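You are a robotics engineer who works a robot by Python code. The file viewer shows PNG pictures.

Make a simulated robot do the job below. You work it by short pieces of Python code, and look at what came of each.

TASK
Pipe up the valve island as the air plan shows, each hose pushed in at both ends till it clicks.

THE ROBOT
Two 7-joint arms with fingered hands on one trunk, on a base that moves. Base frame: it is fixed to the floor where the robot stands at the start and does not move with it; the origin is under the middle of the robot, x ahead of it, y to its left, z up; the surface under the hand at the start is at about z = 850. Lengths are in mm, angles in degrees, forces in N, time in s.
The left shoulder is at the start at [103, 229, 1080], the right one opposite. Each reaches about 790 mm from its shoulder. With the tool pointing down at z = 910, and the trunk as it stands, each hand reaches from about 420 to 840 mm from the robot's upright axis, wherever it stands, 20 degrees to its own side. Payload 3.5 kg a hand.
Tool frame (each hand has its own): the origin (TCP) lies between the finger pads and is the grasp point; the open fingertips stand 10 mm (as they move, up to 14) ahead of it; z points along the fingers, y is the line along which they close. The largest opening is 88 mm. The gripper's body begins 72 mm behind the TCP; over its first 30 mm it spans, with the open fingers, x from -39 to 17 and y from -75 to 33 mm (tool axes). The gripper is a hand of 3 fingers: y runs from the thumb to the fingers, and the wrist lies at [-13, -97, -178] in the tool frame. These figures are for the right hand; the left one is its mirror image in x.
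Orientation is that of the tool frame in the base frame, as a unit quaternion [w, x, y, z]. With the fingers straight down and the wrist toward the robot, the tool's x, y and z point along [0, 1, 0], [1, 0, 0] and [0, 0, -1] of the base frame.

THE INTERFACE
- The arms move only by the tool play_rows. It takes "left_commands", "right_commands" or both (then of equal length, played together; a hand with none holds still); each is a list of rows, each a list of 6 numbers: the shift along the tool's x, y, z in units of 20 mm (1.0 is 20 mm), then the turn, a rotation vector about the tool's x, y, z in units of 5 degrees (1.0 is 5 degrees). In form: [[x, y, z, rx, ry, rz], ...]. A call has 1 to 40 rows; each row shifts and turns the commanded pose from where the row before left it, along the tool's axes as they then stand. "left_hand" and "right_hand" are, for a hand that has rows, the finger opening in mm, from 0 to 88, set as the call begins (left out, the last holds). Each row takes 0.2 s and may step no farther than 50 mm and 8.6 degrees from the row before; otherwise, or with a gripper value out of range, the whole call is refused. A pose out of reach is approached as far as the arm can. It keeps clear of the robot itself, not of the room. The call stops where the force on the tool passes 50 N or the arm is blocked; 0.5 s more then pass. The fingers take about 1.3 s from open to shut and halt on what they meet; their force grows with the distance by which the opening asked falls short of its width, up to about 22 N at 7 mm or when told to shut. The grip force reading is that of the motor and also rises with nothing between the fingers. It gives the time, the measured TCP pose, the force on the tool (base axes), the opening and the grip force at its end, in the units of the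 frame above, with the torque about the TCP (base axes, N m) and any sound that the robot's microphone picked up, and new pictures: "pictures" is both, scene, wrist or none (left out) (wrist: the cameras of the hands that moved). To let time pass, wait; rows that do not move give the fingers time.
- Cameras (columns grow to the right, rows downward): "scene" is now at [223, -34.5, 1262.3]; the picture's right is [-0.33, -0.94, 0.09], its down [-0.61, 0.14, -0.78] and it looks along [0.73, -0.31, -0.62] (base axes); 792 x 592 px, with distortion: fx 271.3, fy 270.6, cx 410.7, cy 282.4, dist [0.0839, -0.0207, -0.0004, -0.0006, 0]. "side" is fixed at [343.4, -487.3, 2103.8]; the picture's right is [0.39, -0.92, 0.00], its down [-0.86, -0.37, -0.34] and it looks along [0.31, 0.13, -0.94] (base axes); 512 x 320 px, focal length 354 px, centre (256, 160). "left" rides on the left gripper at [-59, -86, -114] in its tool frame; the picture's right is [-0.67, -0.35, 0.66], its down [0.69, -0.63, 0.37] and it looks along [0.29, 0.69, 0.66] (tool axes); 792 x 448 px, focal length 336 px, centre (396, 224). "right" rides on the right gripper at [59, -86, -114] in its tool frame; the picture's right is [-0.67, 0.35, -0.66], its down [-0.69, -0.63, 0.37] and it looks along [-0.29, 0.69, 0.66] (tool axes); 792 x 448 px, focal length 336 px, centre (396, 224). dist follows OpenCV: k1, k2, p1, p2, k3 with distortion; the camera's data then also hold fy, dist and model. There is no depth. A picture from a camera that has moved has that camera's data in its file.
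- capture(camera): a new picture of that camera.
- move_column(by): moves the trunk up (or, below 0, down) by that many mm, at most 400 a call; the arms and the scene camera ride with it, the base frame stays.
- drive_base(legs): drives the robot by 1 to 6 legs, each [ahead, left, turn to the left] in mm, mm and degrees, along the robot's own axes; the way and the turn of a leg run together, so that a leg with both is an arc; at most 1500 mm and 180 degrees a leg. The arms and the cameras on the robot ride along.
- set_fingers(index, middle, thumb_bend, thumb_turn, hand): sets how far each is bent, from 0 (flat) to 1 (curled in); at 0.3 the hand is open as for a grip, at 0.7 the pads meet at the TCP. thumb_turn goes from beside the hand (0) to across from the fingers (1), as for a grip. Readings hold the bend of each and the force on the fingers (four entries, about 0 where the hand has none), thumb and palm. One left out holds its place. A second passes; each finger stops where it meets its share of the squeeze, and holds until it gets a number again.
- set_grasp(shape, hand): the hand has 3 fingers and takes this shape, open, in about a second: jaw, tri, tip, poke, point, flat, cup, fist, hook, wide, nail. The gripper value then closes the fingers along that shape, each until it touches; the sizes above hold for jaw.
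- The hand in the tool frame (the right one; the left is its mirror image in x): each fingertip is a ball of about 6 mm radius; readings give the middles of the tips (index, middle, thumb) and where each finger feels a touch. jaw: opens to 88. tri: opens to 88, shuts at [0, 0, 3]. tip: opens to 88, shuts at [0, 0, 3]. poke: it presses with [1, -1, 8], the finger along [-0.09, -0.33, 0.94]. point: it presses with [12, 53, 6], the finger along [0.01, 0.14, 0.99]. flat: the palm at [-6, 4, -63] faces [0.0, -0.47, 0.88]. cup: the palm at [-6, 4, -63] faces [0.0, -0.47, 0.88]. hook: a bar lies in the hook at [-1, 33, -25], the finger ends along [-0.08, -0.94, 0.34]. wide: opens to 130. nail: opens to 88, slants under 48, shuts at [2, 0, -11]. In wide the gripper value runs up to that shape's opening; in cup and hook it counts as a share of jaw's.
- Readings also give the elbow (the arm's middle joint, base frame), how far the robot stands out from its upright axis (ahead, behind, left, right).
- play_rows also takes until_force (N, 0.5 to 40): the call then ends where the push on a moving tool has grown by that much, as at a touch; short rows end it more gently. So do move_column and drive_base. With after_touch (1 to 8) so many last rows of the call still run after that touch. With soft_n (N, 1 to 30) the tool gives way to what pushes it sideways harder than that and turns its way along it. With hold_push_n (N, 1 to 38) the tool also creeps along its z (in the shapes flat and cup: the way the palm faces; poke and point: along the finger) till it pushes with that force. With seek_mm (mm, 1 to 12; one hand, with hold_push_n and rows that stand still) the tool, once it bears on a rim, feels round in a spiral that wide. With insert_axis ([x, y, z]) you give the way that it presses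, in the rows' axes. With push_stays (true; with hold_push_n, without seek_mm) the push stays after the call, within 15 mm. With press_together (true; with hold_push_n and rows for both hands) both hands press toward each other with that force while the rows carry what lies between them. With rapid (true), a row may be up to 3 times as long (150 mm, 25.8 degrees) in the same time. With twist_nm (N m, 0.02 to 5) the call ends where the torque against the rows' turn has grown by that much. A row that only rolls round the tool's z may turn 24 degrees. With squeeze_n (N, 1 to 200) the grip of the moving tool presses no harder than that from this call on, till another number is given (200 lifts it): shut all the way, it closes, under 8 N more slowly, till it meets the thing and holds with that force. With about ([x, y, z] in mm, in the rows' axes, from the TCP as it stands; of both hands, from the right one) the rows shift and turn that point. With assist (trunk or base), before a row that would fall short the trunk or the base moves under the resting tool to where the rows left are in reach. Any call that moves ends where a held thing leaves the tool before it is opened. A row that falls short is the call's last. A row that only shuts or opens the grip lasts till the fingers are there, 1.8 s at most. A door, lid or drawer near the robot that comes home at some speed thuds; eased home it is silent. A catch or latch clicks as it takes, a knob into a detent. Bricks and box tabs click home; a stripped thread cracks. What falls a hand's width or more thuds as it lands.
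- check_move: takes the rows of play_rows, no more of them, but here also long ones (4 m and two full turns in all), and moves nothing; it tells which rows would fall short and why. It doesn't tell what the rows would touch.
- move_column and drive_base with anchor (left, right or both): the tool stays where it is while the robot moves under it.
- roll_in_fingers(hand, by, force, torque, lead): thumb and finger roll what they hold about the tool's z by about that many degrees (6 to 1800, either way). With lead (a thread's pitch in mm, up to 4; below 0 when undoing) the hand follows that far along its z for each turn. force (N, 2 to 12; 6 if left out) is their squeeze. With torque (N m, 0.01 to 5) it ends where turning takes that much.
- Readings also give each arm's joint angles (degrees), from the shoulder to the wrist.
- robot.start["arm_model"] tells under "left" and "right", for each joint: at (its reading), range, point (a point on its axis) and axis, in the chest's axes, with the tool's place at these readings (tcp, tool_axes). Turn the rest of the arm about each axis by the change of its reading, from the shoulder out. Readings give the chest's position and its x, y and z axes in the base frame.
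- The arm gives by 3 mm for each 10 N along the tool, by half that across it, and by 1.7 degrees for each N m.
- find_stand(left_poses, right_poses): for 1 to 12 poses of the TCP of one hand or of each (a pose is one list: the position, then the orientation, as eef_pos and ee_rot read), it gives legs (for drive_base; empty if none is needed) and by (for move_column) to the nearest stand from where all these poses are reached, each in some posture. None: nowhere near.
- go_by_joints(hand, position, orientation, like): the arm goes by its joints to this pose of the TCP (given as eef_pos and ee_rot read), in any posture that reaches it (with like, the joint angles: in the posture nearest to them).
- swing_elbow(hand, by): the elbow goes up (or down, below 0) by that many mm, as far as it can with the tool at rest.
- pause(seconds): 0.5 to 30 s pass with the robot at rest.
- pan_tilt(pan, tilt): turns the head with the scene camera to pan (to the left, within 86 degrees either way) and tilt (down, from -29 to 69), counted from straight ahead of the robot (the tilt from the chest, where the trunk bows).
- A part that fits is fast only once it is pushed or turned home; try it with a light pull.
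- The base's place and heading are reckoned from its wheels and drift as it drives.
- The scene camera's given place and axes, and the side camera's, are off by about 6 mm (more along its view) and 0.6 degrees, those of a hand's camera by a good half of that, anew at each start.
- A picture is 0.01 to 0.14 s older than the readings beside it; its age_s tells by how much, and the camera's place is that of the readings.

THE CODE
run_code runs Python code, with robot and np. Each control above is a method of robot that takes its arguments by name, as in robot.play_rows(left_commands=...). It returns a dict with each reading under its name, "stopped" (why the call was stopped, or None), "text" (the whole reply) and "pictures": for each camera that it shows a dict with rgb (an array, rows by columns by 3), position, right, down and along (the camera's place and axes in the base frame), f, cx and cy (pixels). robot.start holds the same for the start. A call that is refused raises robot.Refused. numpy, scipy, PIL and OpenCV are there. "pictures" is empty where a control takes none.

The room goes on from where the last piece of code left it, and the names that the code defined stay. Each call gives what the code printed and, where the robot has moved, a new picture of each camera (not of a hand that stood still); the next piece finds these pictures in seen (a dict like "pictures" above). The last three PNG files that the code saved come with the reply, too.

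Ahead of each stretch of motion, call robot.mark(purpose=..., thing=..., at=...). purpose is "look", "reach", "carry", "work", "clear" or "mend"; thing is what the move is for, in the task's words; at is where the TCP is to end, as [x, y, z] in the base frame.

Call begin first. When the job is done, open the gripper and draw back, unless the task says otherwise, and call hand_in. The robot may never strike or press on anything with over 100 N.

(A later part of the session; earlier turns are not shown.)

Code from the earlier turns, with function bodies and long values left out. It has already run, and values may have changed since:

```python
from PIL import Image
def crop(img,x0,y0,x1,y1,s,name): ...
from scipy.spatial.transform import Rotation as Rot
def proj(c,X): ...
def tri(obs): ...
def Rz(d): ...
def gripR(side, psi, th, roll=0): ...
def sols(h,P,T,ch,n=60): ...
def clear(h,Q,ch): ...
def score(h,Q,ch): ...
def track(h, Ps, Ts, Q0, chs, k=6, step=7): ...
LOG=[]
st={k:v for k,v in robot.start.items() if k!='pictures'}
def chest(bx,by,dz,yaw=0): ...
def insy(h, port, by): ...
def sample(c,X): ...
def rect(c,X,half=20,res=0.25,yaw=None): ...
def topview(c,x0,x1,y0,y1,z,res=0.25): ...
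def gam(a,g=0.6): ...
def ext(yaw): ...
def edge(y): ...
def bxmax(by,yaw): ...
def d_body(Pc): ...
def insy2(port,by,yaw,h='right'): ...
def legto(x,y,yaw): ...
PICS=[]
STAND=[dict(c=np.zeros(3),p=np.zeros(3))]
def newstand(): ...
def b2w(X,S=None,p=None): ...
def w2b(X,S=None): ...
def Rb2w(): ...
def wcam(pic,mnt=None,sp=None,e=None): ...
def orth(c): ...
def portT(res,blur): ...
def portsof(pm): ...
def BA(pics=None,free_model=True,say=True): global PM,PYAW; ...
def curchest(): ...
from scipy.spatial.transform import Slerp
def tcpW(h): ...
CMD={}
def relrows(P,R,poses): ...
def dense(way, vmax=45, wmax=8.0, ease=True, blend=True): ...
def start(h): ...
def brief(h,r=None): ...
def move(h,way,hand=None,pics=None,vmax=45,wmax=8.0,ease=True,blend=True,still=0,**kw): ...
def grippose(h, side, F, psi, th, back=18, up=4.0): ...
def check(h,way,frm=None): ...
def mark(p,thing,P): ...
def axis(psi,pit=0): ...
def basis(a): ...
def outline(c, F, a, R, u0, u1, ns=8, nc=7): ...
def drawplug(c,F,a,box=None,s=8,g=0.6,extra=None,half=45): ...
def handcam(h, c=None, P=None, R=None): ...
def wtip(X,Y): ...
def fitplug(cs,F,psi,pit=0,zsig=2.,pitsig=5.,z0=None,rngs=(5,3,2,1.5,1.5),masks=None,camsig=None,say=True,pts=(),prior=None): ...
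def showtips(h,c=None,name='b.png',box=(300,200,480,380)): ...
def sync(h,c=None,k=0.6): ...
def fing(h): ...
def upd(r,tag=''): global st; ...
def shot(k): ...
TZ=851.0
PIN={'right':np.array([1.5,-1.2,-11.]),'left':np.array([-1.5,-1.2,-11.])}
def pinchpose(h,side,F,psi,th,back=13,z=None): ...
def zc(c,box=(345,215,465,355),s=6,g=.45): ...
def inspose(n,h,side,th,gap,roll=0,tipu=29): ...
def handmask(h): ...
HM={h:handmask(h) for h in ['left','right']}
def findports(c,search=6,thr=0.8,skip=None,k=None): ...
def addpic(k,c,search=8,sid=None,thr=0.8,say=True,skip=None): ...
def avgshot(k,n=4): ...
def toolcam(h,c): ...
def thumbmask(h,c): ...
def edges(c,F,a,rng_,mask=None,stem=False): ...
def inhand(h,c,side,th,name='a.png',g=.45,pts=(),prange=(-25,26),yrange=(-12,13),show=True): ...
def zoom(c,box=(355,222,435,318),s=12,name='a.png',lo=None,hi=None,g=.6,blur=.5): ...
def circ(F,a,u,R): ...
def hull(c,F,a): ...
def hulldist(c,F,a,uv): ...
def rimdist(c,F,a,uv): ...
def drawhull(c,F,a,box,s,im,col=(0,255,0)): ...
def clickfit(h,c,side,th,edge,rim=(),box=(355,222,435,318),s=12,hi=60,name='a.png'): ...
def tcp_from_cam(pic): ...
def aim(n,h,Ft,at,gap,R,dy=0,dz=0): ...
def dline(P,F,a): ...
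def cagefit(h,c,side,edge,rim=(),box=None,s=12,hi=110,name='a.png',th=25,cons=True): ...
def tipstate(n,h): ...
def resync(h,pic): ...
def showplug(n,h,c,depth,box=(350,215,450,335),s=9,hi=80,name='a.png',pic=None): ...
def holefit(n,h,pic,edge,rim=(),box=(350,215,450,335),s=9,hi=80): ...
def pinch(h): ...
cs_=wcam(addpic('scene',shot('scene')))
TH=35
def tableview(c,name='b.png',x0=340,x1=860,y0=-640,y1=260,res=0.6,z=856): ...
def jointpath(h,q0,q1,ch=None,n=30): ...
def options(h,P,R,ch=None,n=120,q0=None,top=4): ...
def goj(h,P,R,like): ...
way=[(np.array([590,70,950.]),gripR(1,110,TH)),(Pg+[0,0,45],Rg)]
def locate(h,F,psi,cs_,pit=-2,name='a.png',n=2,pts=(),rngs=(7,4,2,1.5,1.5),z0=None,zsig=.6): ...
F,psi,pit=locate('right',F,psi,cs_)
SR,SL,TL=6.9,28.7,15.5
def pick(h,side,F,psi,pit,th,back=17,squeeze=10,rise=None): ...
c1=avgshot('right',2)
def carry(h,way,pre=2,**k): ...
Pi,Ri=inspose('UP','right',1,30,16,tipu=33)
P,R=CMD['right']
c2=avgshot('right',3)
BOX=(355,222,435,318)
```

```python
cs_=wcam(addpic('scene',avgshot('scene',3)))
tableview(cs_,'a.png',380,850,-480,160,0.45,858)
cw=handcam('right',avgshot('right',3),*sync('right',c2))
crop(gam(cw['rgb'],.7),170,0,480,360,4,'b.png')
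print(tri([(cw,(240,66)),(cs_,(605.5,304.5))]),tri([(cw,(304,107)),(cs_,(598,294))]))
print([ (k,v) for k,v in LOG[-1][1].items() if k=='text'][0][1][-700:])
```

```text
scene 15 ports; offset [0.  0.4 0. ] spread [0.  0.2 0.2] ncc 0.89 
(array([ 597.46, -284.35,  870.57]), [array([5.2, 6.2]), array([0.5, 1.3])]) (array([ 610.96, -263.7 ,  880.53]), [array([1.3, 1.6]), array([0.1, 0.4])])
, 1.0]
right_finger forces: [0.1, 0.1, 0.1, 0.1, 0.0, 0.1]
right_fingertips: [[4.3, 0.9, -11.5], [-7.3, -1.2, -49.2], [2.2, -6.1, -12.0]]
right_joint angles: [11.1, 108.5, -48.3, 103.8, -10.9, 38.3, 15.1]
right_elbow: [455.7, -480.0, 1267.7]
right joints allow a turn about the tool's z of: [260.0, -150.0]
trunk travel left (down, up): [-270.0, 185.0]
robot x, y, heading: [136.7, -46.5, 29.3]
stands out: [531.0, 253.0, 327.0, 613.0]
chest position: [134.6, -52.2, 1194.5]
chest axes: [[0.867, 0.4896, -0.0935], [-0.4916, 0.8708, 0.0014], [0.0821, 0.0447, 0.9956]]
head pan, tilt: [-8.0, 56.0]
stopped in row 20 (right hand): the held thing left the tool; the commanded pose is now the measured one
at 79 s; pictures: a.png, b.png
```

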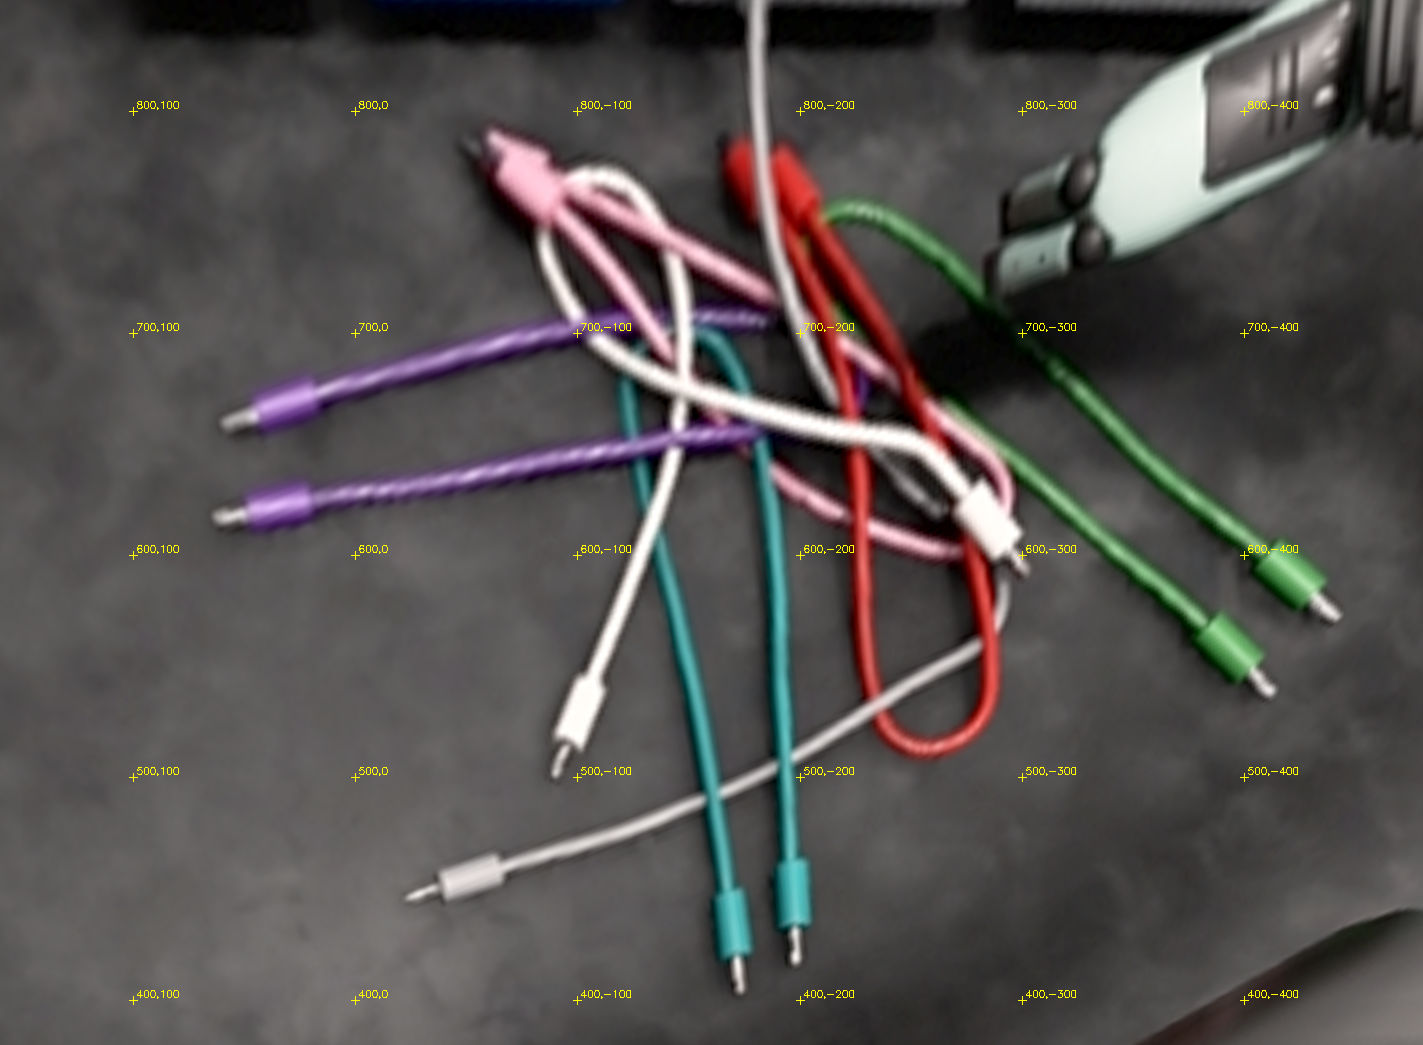

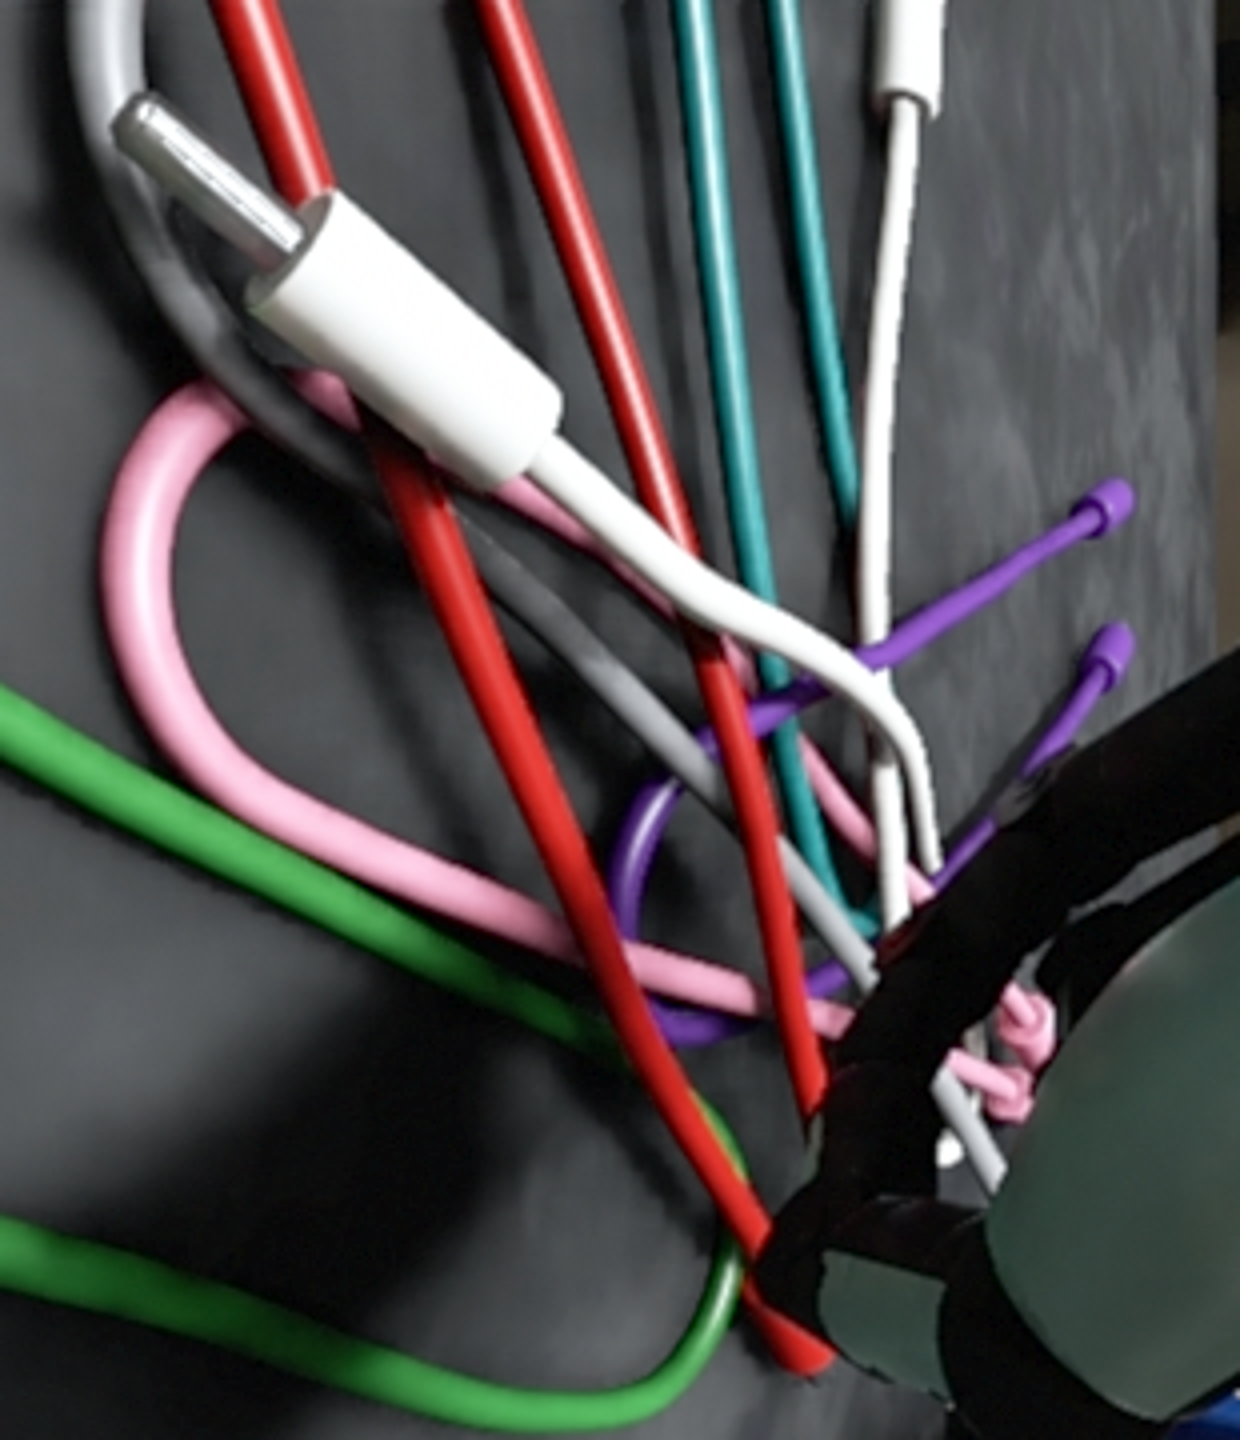

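```python
def handpts(h):
    s=1 if h=='right' else -1
    H=np.array([[59,-86,-114,22],[30,-75,-118,15],[-13,-45,-108,32],[-8,-15,-85,20],[-5,15,-70,20],[0,30,-40,12],[0,-35,-40,15]],float); H[:,0]*=s; return H
def armpts(pts):
    sh,el,wr,fl=pts[:,2],pts[:,3],pts[:,5],pts[:,6]; fo=pts[:,4]
    L=[sh*.5+el*.5,el,fo,fo*.66+wr*.34,fo*.33+wr*.67,wr,fl]
    return np.stack(L,1),np.array([50,52,45,43,43,45,35.])
for roll in [0,20,35]:
  for yaw in [15,30]:
    out=[]
    for by in [-150,-250,-350,-450]:
        ch=chest(bxmax(by,yaw),by,130,yaw); P_,R_=inspose('RIGHT','right',1,22,-16,roll=-roll,tipu=32)
        Q,pts=sols('right',P_,R_,ch,60)
        if len(Q)==0: out.append((by,None)); continue
        e,e2,b=clear('right',Q,ch); hi=pts[:,3,2]>1150; sc=np.minimum(score('right',Q,ch),99)
        out.append((by,int(sc.max()),'hand',int(e2.max()),'armclear hi-elbow',(int(e[hi].min()),int(e[hi].max())) if hi.any() else None))
    print(roll,yaw,out)
print(inspose('RIGHT','right',1,22,-16,roll=-35)[1]@[-13,-97,-178])
```

```text
0 15 [(-150, -21, 'hand', 4, 'armclear hi-elbow', (-33, -27)), (-250, -24, 'hand', 4, 'armclear hi-elbow', (-32, -24)), (-350, -21, 'hand', 4, 'armclear hi-elbow', (-29, -21)), (-450, -21, 'hand', 4, 'armclear hi-elbow', (-27, -21))]
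0 30 [(-150, -23, 'hand', 4, 'armclear hi-elbow', (-43, -29)), (-250, -21, 'hand', 4, 'armclear hi-elbow', (-32, -28)), (-350, -21, 'hand', 4, 'armclear hi-elbow', (-27, -21)), (-450, -20, 'hand', 4, 'armclear hi-elbow', (-25, -20))]
20 15 [(-150, -15, 'hand', 11, 'armclear hi-elbow', (-41, -20)), (-250, -19, 'hand', 11, 'armclear hi-elbow', (-38, -21)), (-350, -22, 'hand', 11, 'armclear hi-elbow', (-32, -22)), (-450, -19, 'hand', 11, 'armclear hi-elbow', (-39, -19))]
20 30 [(-150, -6, 'hand', 11, 'armclear hi-elbow', (-43, -9)), (-250, -9, 'hand', 11, 'armclear hi-elbow', (-37, -14)), (-350, -14, 'hand', 11, 'armclear hi-elbow', (-29, -14)), (-450, -10, 'hand', 11, 'armclear hi-elbow', (-31, -10))]
35 15 [(-150, 16, 'hand', 11, 'armclear hi-elbow', (-41, 16)), (-250, 9, 'hand', 11, 'armclear hi-elbow', (-34, 4)), (-350, -2, 'hand', 11, 'armclear hi-elbow', (-28, -6)), (-450, -17, 'hand', 11, 'armclear hi-elbow', (-27, -17))]
35 30 [(-150, 26, 'hand', 11, 'armclear hi-elbow', (-41, 21)), (-250, 20, 'hand', 11, 'armclear hi-elbow', (-33, 19)), (-350, 8, 'hand', 11, 'armclear hi-elbow', (-25, 6)), (-450, -6, 'hand', 11, 'armclear hi-elbow', (-37, -8))]
[-54.29  19.   194.82]
at 79 s; pictures: none, as the robot has not moved
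```

```python
def pathtest(h,side,th,Pg,psi,port,ch,ch2=None,th2=22,both=True):
    ch2=ch2 or ch
    Pi,Ri=inspose(port,h,side,th2,-16,tipu=32); Q,pts=sols(h,Pi,Ri,ch2,36)
    if len(Q)==0: return (-99,None)
    s0=score(h,Q,ch2); o=np.argsort(-s0)[:12]; Q=Q[o]; s0=s0[o]; bestv=(-199,None)
    for ps in ({psi,psi-360*np.sign(psi)} if both else {psi}):
        if abs(ps)>275: continue
        n=int(max(abs(ps)/12,np.linalg.norm(Pg-Pi)/50,4))+1; u=np.linspace(0,1,n+1)[1:]
        Ps=[Pi+(Pg-Pi)*a+[-40*np.sin(np.pi*a),0,60*np.sin(np.pi*a)] for a in u]; Ts=[gripR(side,-1+(ps+1)*a,th2+(th-th2)*a) for a in u]
        chs=[(ch2[0]+(ch[0]-ch2[0])*a,Slerp([0,1],Rot.from_matrix([ch2[1],ch[1]]))(a).as_matrix()) for a in u]
        QQ,S_=track(h,Ps,Ts,Q,chs); v=np.minimum(S_.min(1),s0); i=v.argmax()
        if v[i]>bestv[0]: bestv=(v[i],ps,QQ[i,-1].round(),Q[i].round())
    return bestv
def scan(h,Pg,psi,port,yaws,bys,th=20,same=False):
    side=1 if h=='right' else -1
    for yaw in yaws:
        out=[]
        for by in bys:
            b2=by if same else insy2(port,by,yaw,h)
            v=pathtest(h,side,th,np.array(Pg,float),psi,port,chest(bxmax(by,yaw),by,130,yaw),chest(bxmax(b2,yaw),b2,130,yaw))
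            if v[0]>0: out.append((by,int(b2),int(v[0]),int(v[1]),'+' if v[2][5]>0 else '-'))
        print('   ',h,port,yaw,out)
for nm,Pg_,ps_,port in [('purpleB',[622,33,850],98,'RIGHT'),('whiteA',[604,-275,870],-145,'UP'),('greenA',[558,-393,850],-135,'SUCK'),('tealB',[447,-197,850],-178,'LEFT')]:
    print(nm); scan('left',Pg_,ps_,port,[-15,-30,-45],[-500,-400,-300,-200,-100,0])
```

```text
purpleB
    left RIGHT -15 [(-500, -500, 23, 98, '-'), (-400, -457, 18, 98, '-'), (-300, -457, 16, 98, '-'), (-200, -457, 18, 98, '-'), (-100, -457, 23, 98, '-'), (0, -457, 22, 98, '-')]
    left RIGHT -30 [(-500, -500, 19, 98, '-'), (-400, -422, 13, 98, '-'), (-300, -422, 9, 98, '-'), (-200, -422, 9, 98, '-'), (-100, -422, 13, 98, '-'), (0, -422, 15, -262, '+')]
    left RIGHT -45 [(-500, -500, 15, 98, '-'), (-400, -400, 7, 98, '-'), (-300, -375, 4, 98, '-'), (-100, -375, 4, 98, '-'), (0, -375, 7, -262, '+')]
whiteA
    left UP -15 [(-500, -500, 43, -145, '+'), (-400, -400, 45, -145, '+'), (-300, -300, 40, -145, '+'), (-200, -254, 16, -145, '+')]
    left UP -30 [(-500, -500, 47, -145, '+'), (-400, -400, 50, -145, '+'), (-300, -300, 31, -145, '+'), (-200, -219, 45, -145, '+'), (-100, -219, 5, -145, '+')]
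    left UP -45 [(-500, -500, 34, -145, '+'), (-400, -400, 38, -145, '+'), (-300, -300, 44, -145, '+'), (-200, -200, 32, -145, '+'), (-100, -172, 36, -145, '+')]
greenA
    left SUCK -15 [(-500, -371, 19, -135, '+'), (-400, -371, 19, -135, '+'), (-300, -300, 31, -135, '+')]
    left SUCK -30 [(-500, -336, 39, -135, '+'), (-400, -336, 39, -135, '+'), (-300, -300, 45, -135, '+'), (-200, -200, 22, -135, '+')]
    left SUCK -45 [(-500, -289, 33, -135, '+'), (-400, -289, 36, -135, '+'), (-300, -289, 37, -135, '+'), (-200, -200, 39, -135, '+'), (-100, -100, 10, -135, '+')]
tealB
    left LEFT -15 [(-500, -500, 14, -178, '+'), (-400, -403, 18, -178, '+'), (-300, -403, 28, -178, '+'), (-200, -403, 34, -178, '+'), (-100, -403, 30, -178, '+'), (0, -403, 3, -178, '+')]
    left LEFT -30 [(-500, -500, 9, -178, '+'), (-400, -400, 9, -178, '+'), (-300, -368, 17, -178, '+'), (-200, -368, 32, -178, '+'), (-100, -368, 49, -178, '+'), (0, -368, 30, -178, '+')]
    left LEFT -45 [(-500, -500, 6, -178, '+'), (-400, -400, 3, -178, '-'), (-300, -321, 7, -178, '-'), (-200, -321, 19, -178, '+'), (-100, -321, 13, -178, '-'), (0, -321, 40, -178, '+')]
at 79 s; pictures: none, as the robot has not moved
```

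```python
cl=wcam(addpic('left',avgshot('left',2)))
a=zoom(cs_,(495,195,585,265),12,None,hi=230,g=.7); Image.fromarray(a).save('a.png')
zoom(cw,(385,225,455,305),12,'b.png',hi=255,g=1.0)
Image.fromarray(cl['rgb']).save('c.png')
print(proj(cl,[770,-70,862]))
```

```text
left 3 ports; offset [-0.  -0.9  0.3] spread [0.  0.2 0.2] ncc 0.85 {'AIR': ([-0.6, 0.5], 0.85, 1.0), 'OUT': ([-0.9, 0.3], 0.91, 1.0), 'SUCK': ([-0.9, 0.3], 0.92, 1.0)}
[[815.07 178.33]]
at 79 s; pictures: a.png, b.png, c.png
```

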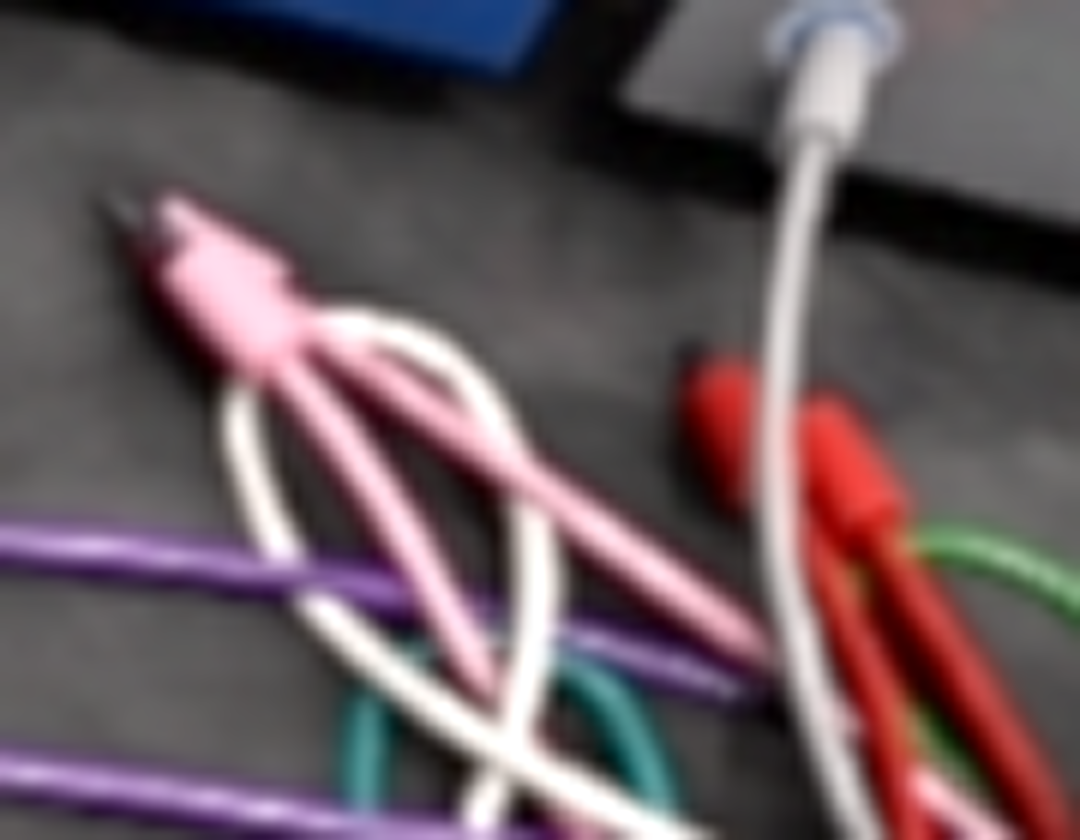

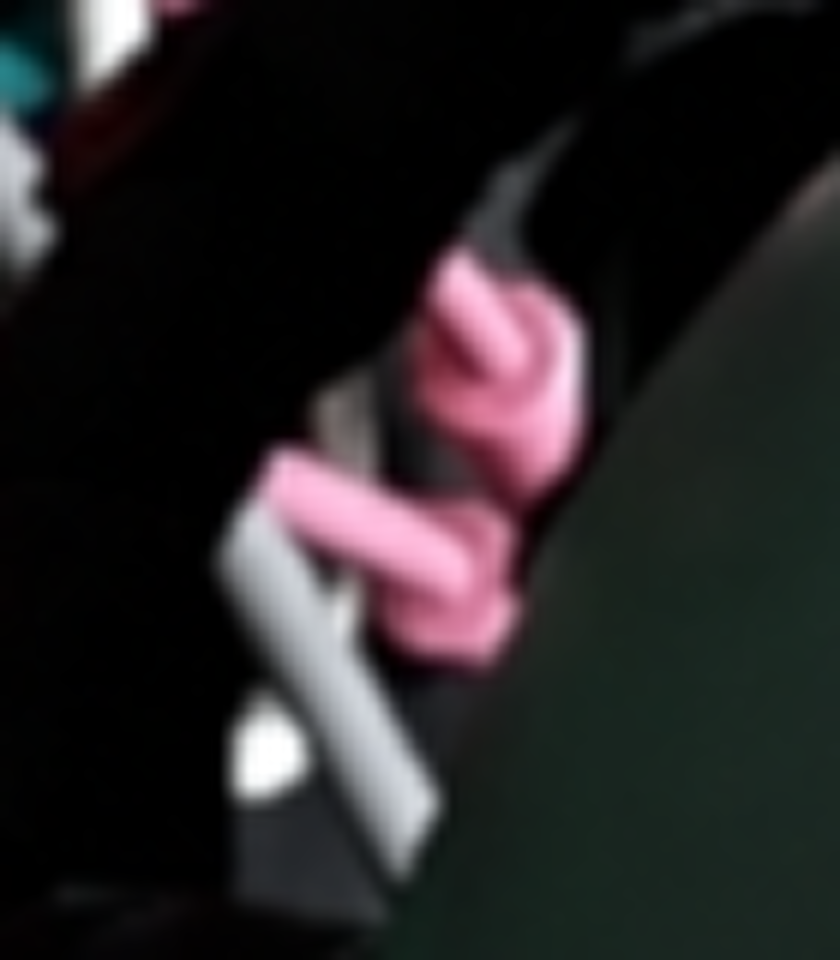

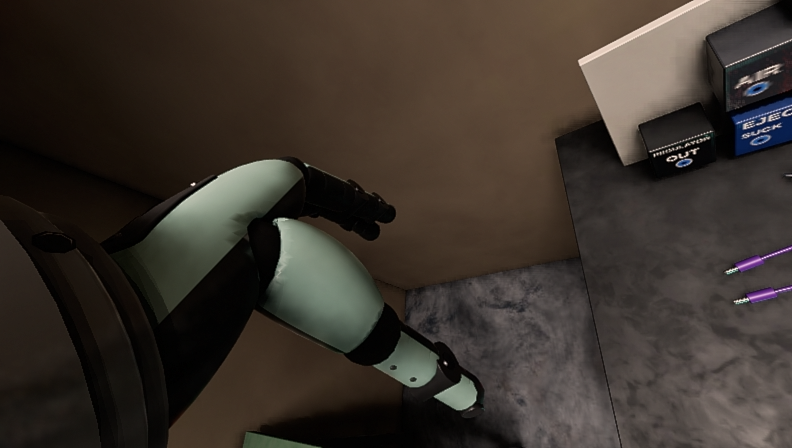

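```python
def basepose():
    ca=np.array(st['chest axes']); yaw=np.degrees(np.arctan2(-ca[1][0],ca[1][1])); b=np.arcsin(-ca[0][2])
    c=np.array(st['chest position'])-Rz(yaw)@[-27.4+300*np.sin(b),-1.2,0]; w=b2w(c); return w[0],w[1],yaw+STAND[-1]['p'][2]
def legs_via(pts):
    x0,y0,h0=basepose(); L=[]
    for x,y,yaw in pts:
        th=yaw-h0; d=Rz(-h0-th/2)@np.array([x-x0,y-y0,0.]); t=np.radians(th)/2; k=t/np.sin(t) if abs(t)>1e-6 else 1
        L.append([float(d[0]*k),float(d[1]*k),float(th)]); x0,y0,h0=x,y,yaw
    return L
def drive(pts,**kw):
    L=legs_via(pts); print('legs',np.round(L,1).tolist()); r=upd(robot.drive_base(legs=L,**kw),'drive'); CMD.clear()
    if r['stopped']: print('STOPPED',r['stopped'])
    newstand(); return r
def reloc(search=16):
    pic=addpic('scene',avgshot('scene',2),search=search); BA([p for p in PICS if p['s']==len(STAND)-1],free_model=False); print('base',np.round(basepose(),1)); return wcam(pic)
print(basepose())
P,R=start('right'); park=(np.array([585,-110,1140.]),gripR(1,15,20))
mark('clear','white hose',park[0])
print(check('right',[park]))
r=move('right',[(P+[-15,20,70],R),park],hand=24)
mark('reach','white hose',np.array([604,-275,875.]))
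r=drive([(126,-190,4),(135,-330,-22)])
r=upd(robot.pan_tilt(pan=30,tilt=56)); cs_=reloc(); brief('left'); brief('right')
```

```text
(np.float64(133.5476752761809), np.float64(-50.68828654650676), np.float64(29.57305217413018))
('every row is in reach', 7)
right t=82.3 P=[ 582.7 -108.6 1140.9] F=[-0.1 -0.9  0.1] M=[ 0.02  0.02 -0.03] w=23.9 g=0.0 q=[ 19 144 -16 131 -12  36  78] el=[ 376. -400. 1431.] err=[-2.3  1.4  0.9] 0.4deg
   right joints allow a turn about the tool's z of : [20.0, -230.0]
legs [[-47.7, -132.9, -25.6], [31.1, -138.0, -26.0]]
scene 17 ports; offset [ 0.2  8.8 -0.7] spread [0.1 3.4 3.3] ncc 0.92 
rms 0.22 panel [ 827.18   -1.06 1027.5   902.43] +- [0. 0. 0. 0.] pitch -49.97 stand [ 0.89  1.48 -0.63] +- [1.04 1.46 0.14]
base [ 132.3 -329.7  -22.6]
left t=87.4 P=[ 574.1 -483.5 1414.4] F=[-0.1 -0.5  0. ] M=[-0.01  0.    0.03] w=87.7 g=0.1 q=[ 145   43  -86   67  143 -115   94] el=[ 452. -179. 1464.]
right t=87.4 P=[ 364.7 -719.5 1138.8] F=[-0.8  0.  -0.1] M=[0.03 0.   0.06] w=23.9 g=0.0 q=[ 18 144 -15 131 -12  36  78] el=[   6. -735. 1430.]
at 87 s; pictures: scene, right, left, side
```

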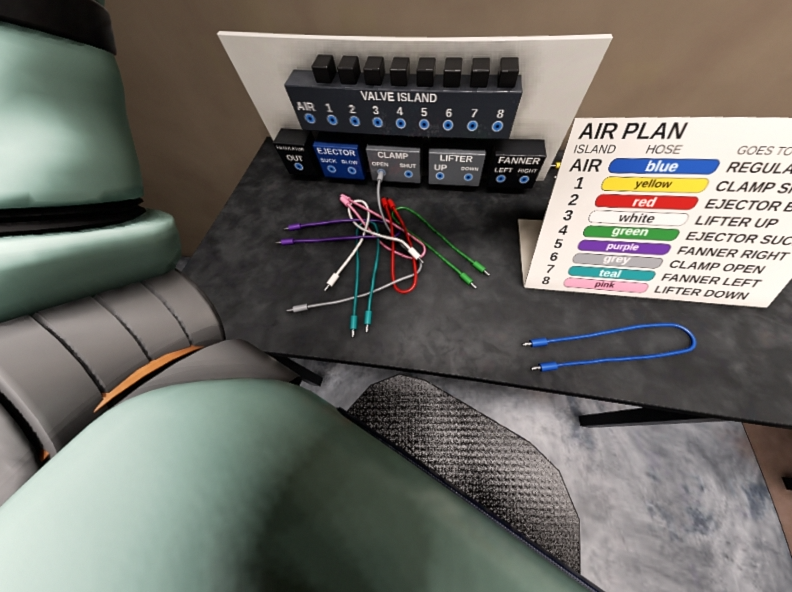

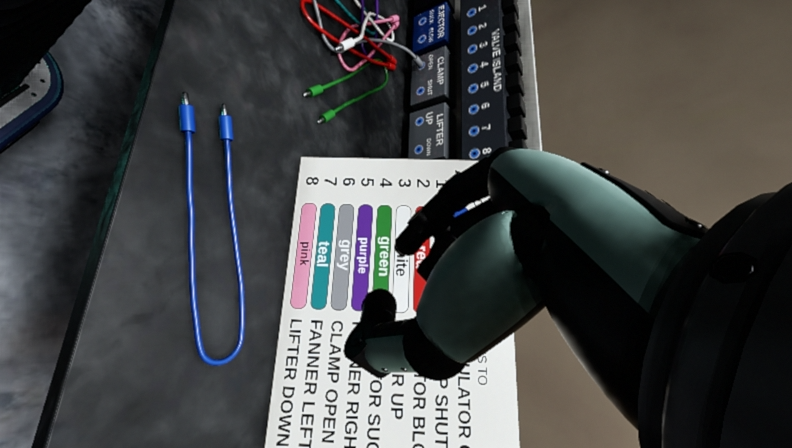

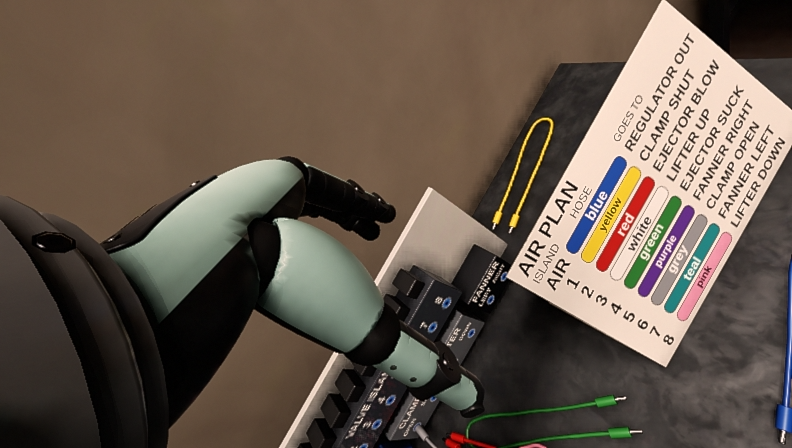

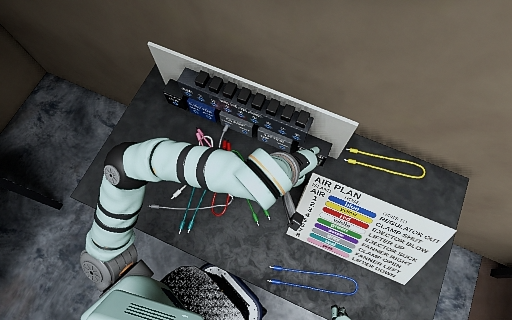

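```python
cr=wcam(addpic('right',avgshot('right',2))); cl=wcam(addpic('left',avgshot('left',2))); BA()
cs_=wcam(PICS[-3]); cr=wcam(PICS[-2])
cs_old=wcam([p for p in PICS if p['k']=='scene' and p['s']==1][-1])
F,psi,pit=fitplug([cw,cs_,cs_old,cr],np.array([597.,-285,872]),-145,0,zsig=10,pitsig=15,pts=[(0,0,(242.5,61.5),1.),(0,TL-1,(204,30),1.),(0,-SL,(304,112),1.5)])
Image.fromarray(np.hstack([drawplug(c_,F,axis(psi,pit),half=35) for c_ in [cw,cs_,cs_old,cr]])).save('a.png')
Pg,Rg=pinchpose('left',-1,F,psi,22,back=16,z=F[2]-16*np.sin(np.radians(pit)))
opts=options('left',Pg+[0,0,45],Rg)
print(check('left',[(Pg+[0,-40,200],gripR(-1,-70,15)),(Pg+[0,0,45],Rg)]))
```

```text
right 13 ports; offset [-0.  -0.7  1. ] spread [0.  0.5 0.5] ncc 0.89 
left 5 ports; offset [-0.  -0.3  2.6] spread [0.  0.9 0.9] ncc 0.87 
rms 0.24 panel [ 827.05   -1.04 1027.82  902.8 ] +- [1.2  0.12 1.42 1.49] pitch -49.97 stand [ 0.14  1.74 -0.66] +- [1.16 1.25 0.11]
{'scene': [-3.31, -7.42, 9.86, 0.02, -0.36, -0.29], 'left': [-0.39, -0.16, -1.35, 0.04, 0.16, 0.05], 'right': [1.64, 2.38, 1.16, -0.1, 0.05, 0.06]}
plug [ 593.9 -286.4  872.6] psi -129.6 pit -15.0 cam shifts [-0.6  1.2 -0.1 -0.  -0.4 -0.2  0.  -0.1]
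0 [  77   56  -84   82 -101  122  -28] score 42 elbow [ 569.  -66. 1177.] {'arm': 102, 'hand': 24, 'tcp': 20, 'body': 148, 'dev': 222, 'zmin': 912, 'maxj': 244}
1 [  95   54 -114   82  -74  104  -28] score 33 elbow [ 574. -100. 1241.] {'arm': 104, 'hand': 20, 'tcp': 4, 'body': 148, 'dev': 239, 'zmin': 912, 'maxj': 218}
2 [  68   54  -70   82 -115  133  -31] score 31 elbow [ 562.  -58. 1144.] {'arm': 102, 'hand': 29, 'tcp': 34, 'body': 148, 'dev': 213, 'zmin': 912, 'maxj': 258}
3 [  62   52  -59   82 -129  145  -37] score 19 elbow [ 555.  -57. 1117.] {'arm': 102, 'hand': 33, 'tcp': 42, 'body': 148, 'dev': 208, 'zmin': 912, 'maxj': 272}
4 [ 106  -15  134   82  -73 -125  156] score 8 elbow [ 459. -376. 1198.] {'arm': 126, 'hand': 25, 'tcp': 49, 'body': 106, 'dev': 304, 'zmin': 912, 'maxj': 220}
5 [  99  -20  121   82  -56 -139  162] score 3 elbow [ 447. -381. 1163.] {'arm': 127, 'hand': 28, 'tcp': 58, 'body': 103, 'dev': 257, 'zmin': 912, 'maxj': 206}
('left hand would fall short: row 20, 21, 22, 24 (row 20: joint 5 at its end (1 is at the shoulder); short by 7.0 mm and 3.0 degrees; another posture of the arm reaches the last pose; with assist the robot looks for a place from which the rows are in reach)', 25)
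at 87 s; pictures: scene, side, a.png
```

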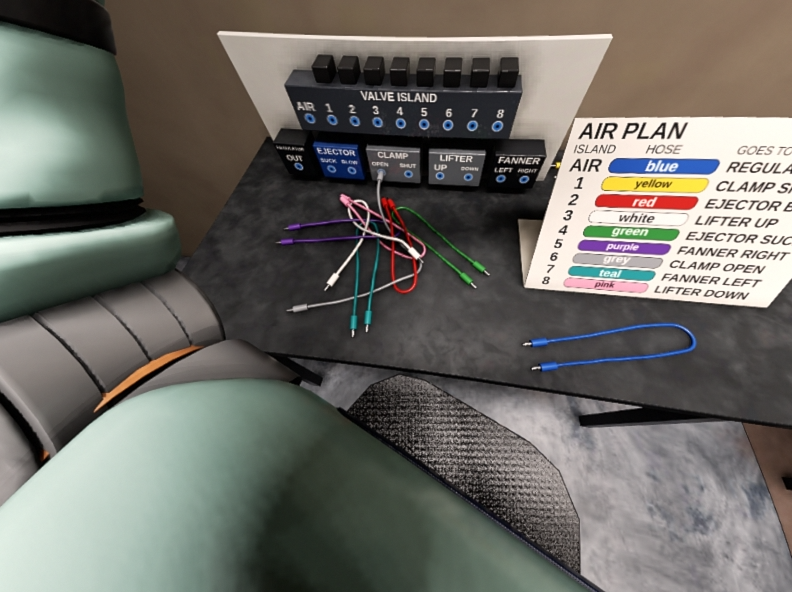

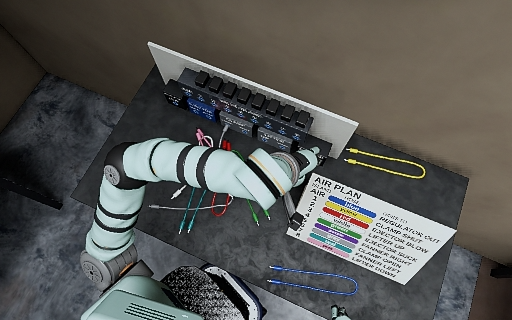

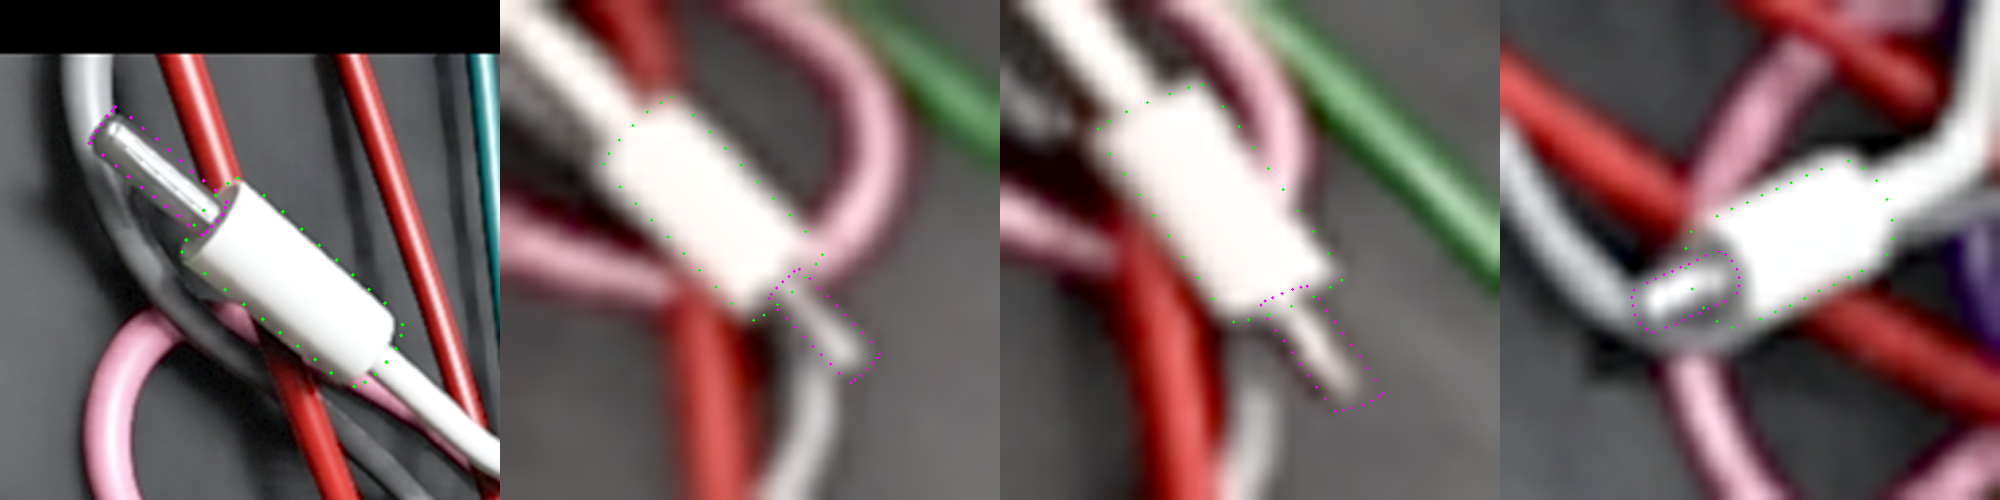

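```python
SR,SL,TL,TR=6.8,28.4,15.5,2.5
Pg,Rg=pinchpose('left',-1,F,psi,8,back=17,z=F[2]-17*np.sin(np.radians(pit)))
print(check('left',[(Pg+[0,-40,200],gripR(-1,-70,5)),(Pg+[0,0,45],Rg),(Pg,Rg),(Pg+[20,-30,40],gripR(-1,-100,15)),(np.array([690,-330,915.]),gripR(-1,-30,20)),inspose('UP','left',-1,22,15),inspose('UP','left',-1,22,-18)]))
for Pm,ps_ in [(Pg+[0,0,45],psi),(Pg+[0,0,130],psi),(Pg+[-20,-30,250],-90)]:
    print(Pm); options('left',Pm,gripR(-1,ps_,8),top=3)
```

```text
('left hand would fall short: row 15, 16, 17, 18, 19, 20, 21 (row 15: joint 5 at its end (1 is at the shoulder); short by 5.0 mm and 2.0 degrees; another posture of the arm reaches the last pose; with assist the robot looks for a place from which the rows are in reach)', 37)
[ 601.94 -274.87  911.32]
0 [  78   54  -84   87 -111  125  -16] score 39 elbow [ 572.  -79. 1179.] {'arm': 121, 'hand': 27, 'tcp': 37, 'body': 148, 'dev': 210, 'zmin': 911, 'maxj': 254}
1 [  97   51 -114   86  -83  103  -14] score 33 elbow [ 574. -115. 1249.] {'arm': 123, 'hand': 8, 'tcp': 8, 'body': 148, 'dev': 228, 'zmin': 911, 'maxj': 226}
2 [  69   52  -70   86 -128  139  -23] score 25 elbow [ 565.  -72. 1143.] {'arm': 120, 'hand': 35, 'tcp': 46, 'body': 148, 'dev': 203, 'zmin': 911, 'maxj': 271}
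3 [  86   54  -96   87  157 -116 -117] score 7 elbow [ 575.  -90. 1208.] {'arm': 121, 'hand': 85, 'tcp': 62, 'body': 148, 'dev': 87, 'zmin': 911, 'maxj': 211}
4 [  72   53  -74   87  158 -134 -101] score 6 elbow [ 567.  -73. 1155.] {'arm': 120, 'hand': 86, 'tcp': 62, 'body': 148, 'dev': 81, 'zmin': 911, 'maxj': 194}
5 [ 111  -19  139   86  -87 -110  158] score 4 elbow [ 433. -394. 1212.] {'arm': 129, 'hand': 45, 'tcp': 51, 'body': 95, 'dev': 334, 'zmin': 911, 'maxj': 230}
[ 601.94 -274.87  996.32]
0 [ 97  59 -98  91 -96 123 -17] score 41 elbow [ 568.  -81. 1265.] {'arm': 149, 'hand': 69, 'tcp': 74, 'body': 148, 'dev': 189, 'zmin': 996, 'maxj': 239}
1 [ 107   56 -114   91  -83  113  -17] score 33 elbow [ 562. -100. 1301.] {'arm': 154, 'hand': 59, 'tcp': 60, 'body': 148, 'dev': 193, 'zmin': 996, 'maxj': 228}
2 [  82   58  -75   91 -119  143  -23] score 21 elbow [ 570.  -66. 1208.] {'arm': 143, 'hand': 80, 'tcp': 92, 'body': 148, 'dev': 185, 'zmin': 996, 'maxj': 262}
3 [ 122  -17  140   90  -90 -118  160] score 6 elbow [ 421. -396. 1267.] {'arm': 150, 'hand': 84, 'tcp': 108, 'body': 78, 'dev': 379, 'zmin': 996, 'maxj': 234}
[ 581.94 -304.87 1116.32]
0 [101  69 -85  95 -75 117  27] score 47 elbow [ 547.  -37. 1299.] {'arm': 217, 'hand': 159, 'tcp': 159, 'body': 148, 'dev': 170, 'zmin': 1116, 'maxj': 231}
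1 [ 114   68 -103   94  -65  109   23] score 44 elbow [ 536.  -47. 1337.] {'arm': 225, 'hand': 153, 'tcp': 147, 'body': 148, 'dev': 170, 'zmin': 1116, 'maxj': 224}
2 [ 90  67 -69  94 -85 124  29] score 40 elbow [ 556.  -35. 1262.] {'arm': 209, 'hand': 163, 'tcp': 167, 'body': 148, 'dev': 170, 'zmin': 1116, 'maxj': 239}
3 [ 136  -10  139   94  -59 -153 -142] score 8 elbow [ 409. -377. 1343.] {'arm': 240, 'hand': 180, 'tcp': 199, 'body': 47, 'dev': 388, 'zmin': 1116, 'maxj': 236}
4 [ 138   56 -142   94 -158  -99 -112] score 5 elbow [ 500. -103. 1415.] {'arm': 245, 'hand': 180, 'tcp': 213, 'body': 148, 'dev': 290, 'zmin': 1116, 'maxj': 301}
at 87 s; pictures: scene, side
```

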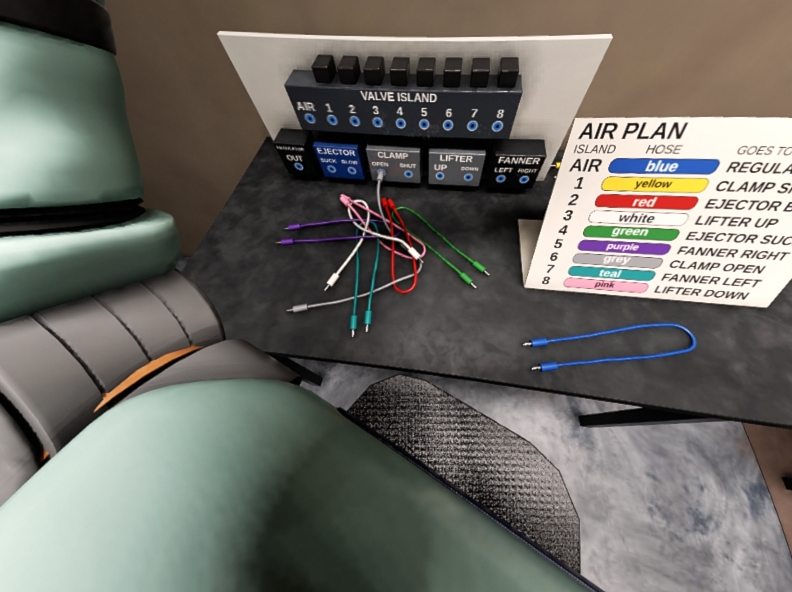

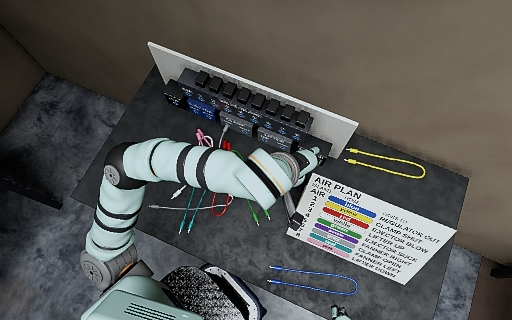

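```python
mark('reach','white hose',Pg)
r=upd(robot.set_grasp(shape='nail',hand='left'))
r=goj('left',Pg+[-20,-30,250],gripR(-1,-90,8),[101,69,-85,95,-75,117,27])
cway=[(Pg+[20,-30,40],gripR(-1,-100,15)),(np.array([690,-330,915.]),gripR(-1,-30,20)),inspose('UP','left',-1,22,15),inspose('UP','left',-1,22,-18)]
t,_=check('left',[(Pg+[0,0,40],Rg),(Pg,Rg)]+cway); print(t)
if t.startswith('every'):
    r=move('left',[(Pg+[0,0,40],Rg)],hand=22); fing('left')
    F,psi,pit=locate('left',F,psi,cs_,pit=pit,z0=F[2],zsig=1.)
    showtips('left',seen['left'] if False else shot('left'),'b.png',(312,190,512,390))
```

```text
left t=92.8 P=[ 581.9 -304.7 1116.6] F=[-0.7 -0.4 -0.9] M=[-0.01 -0.03 -0.02] w=86.0 g=0.1 q=[102  70 -86  96 -74 115  28] el=[ 548.  -32. 1302.] err=[-0.   0.2  0.3] 0.4deg
every row is in reach
left t=94.7 P=[ 601.6 -274.8  907.1] F=[ 0.6 -0.1  0. ] M=[ 0.02 -0.01  0.  ] w=23.2 g=0.0 q=[  88   54 -101   88  -95  111  -12] el=[ 574.  -96. 1221.] err=[-0.4  0.   0.8] 0.3deg
   left joints allow a turn about the tool's z of : [140.0, -140.0]
  tips [[-1.8, 16.0, -11.7], [8.0, -3.4, -40.0], [-1.6, -17.5, -11.8]] ff [0.0, 0.0, 0.0, 0.0, 0.0, 0.0] touch None
plug [ 595.4 -285.4  872.7] psi -131.8 pit -15.3 cam shifts [-0.  -0.   0.   0.5]
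at 95 s; pictures: scene, left, side, a.png, b.png
```

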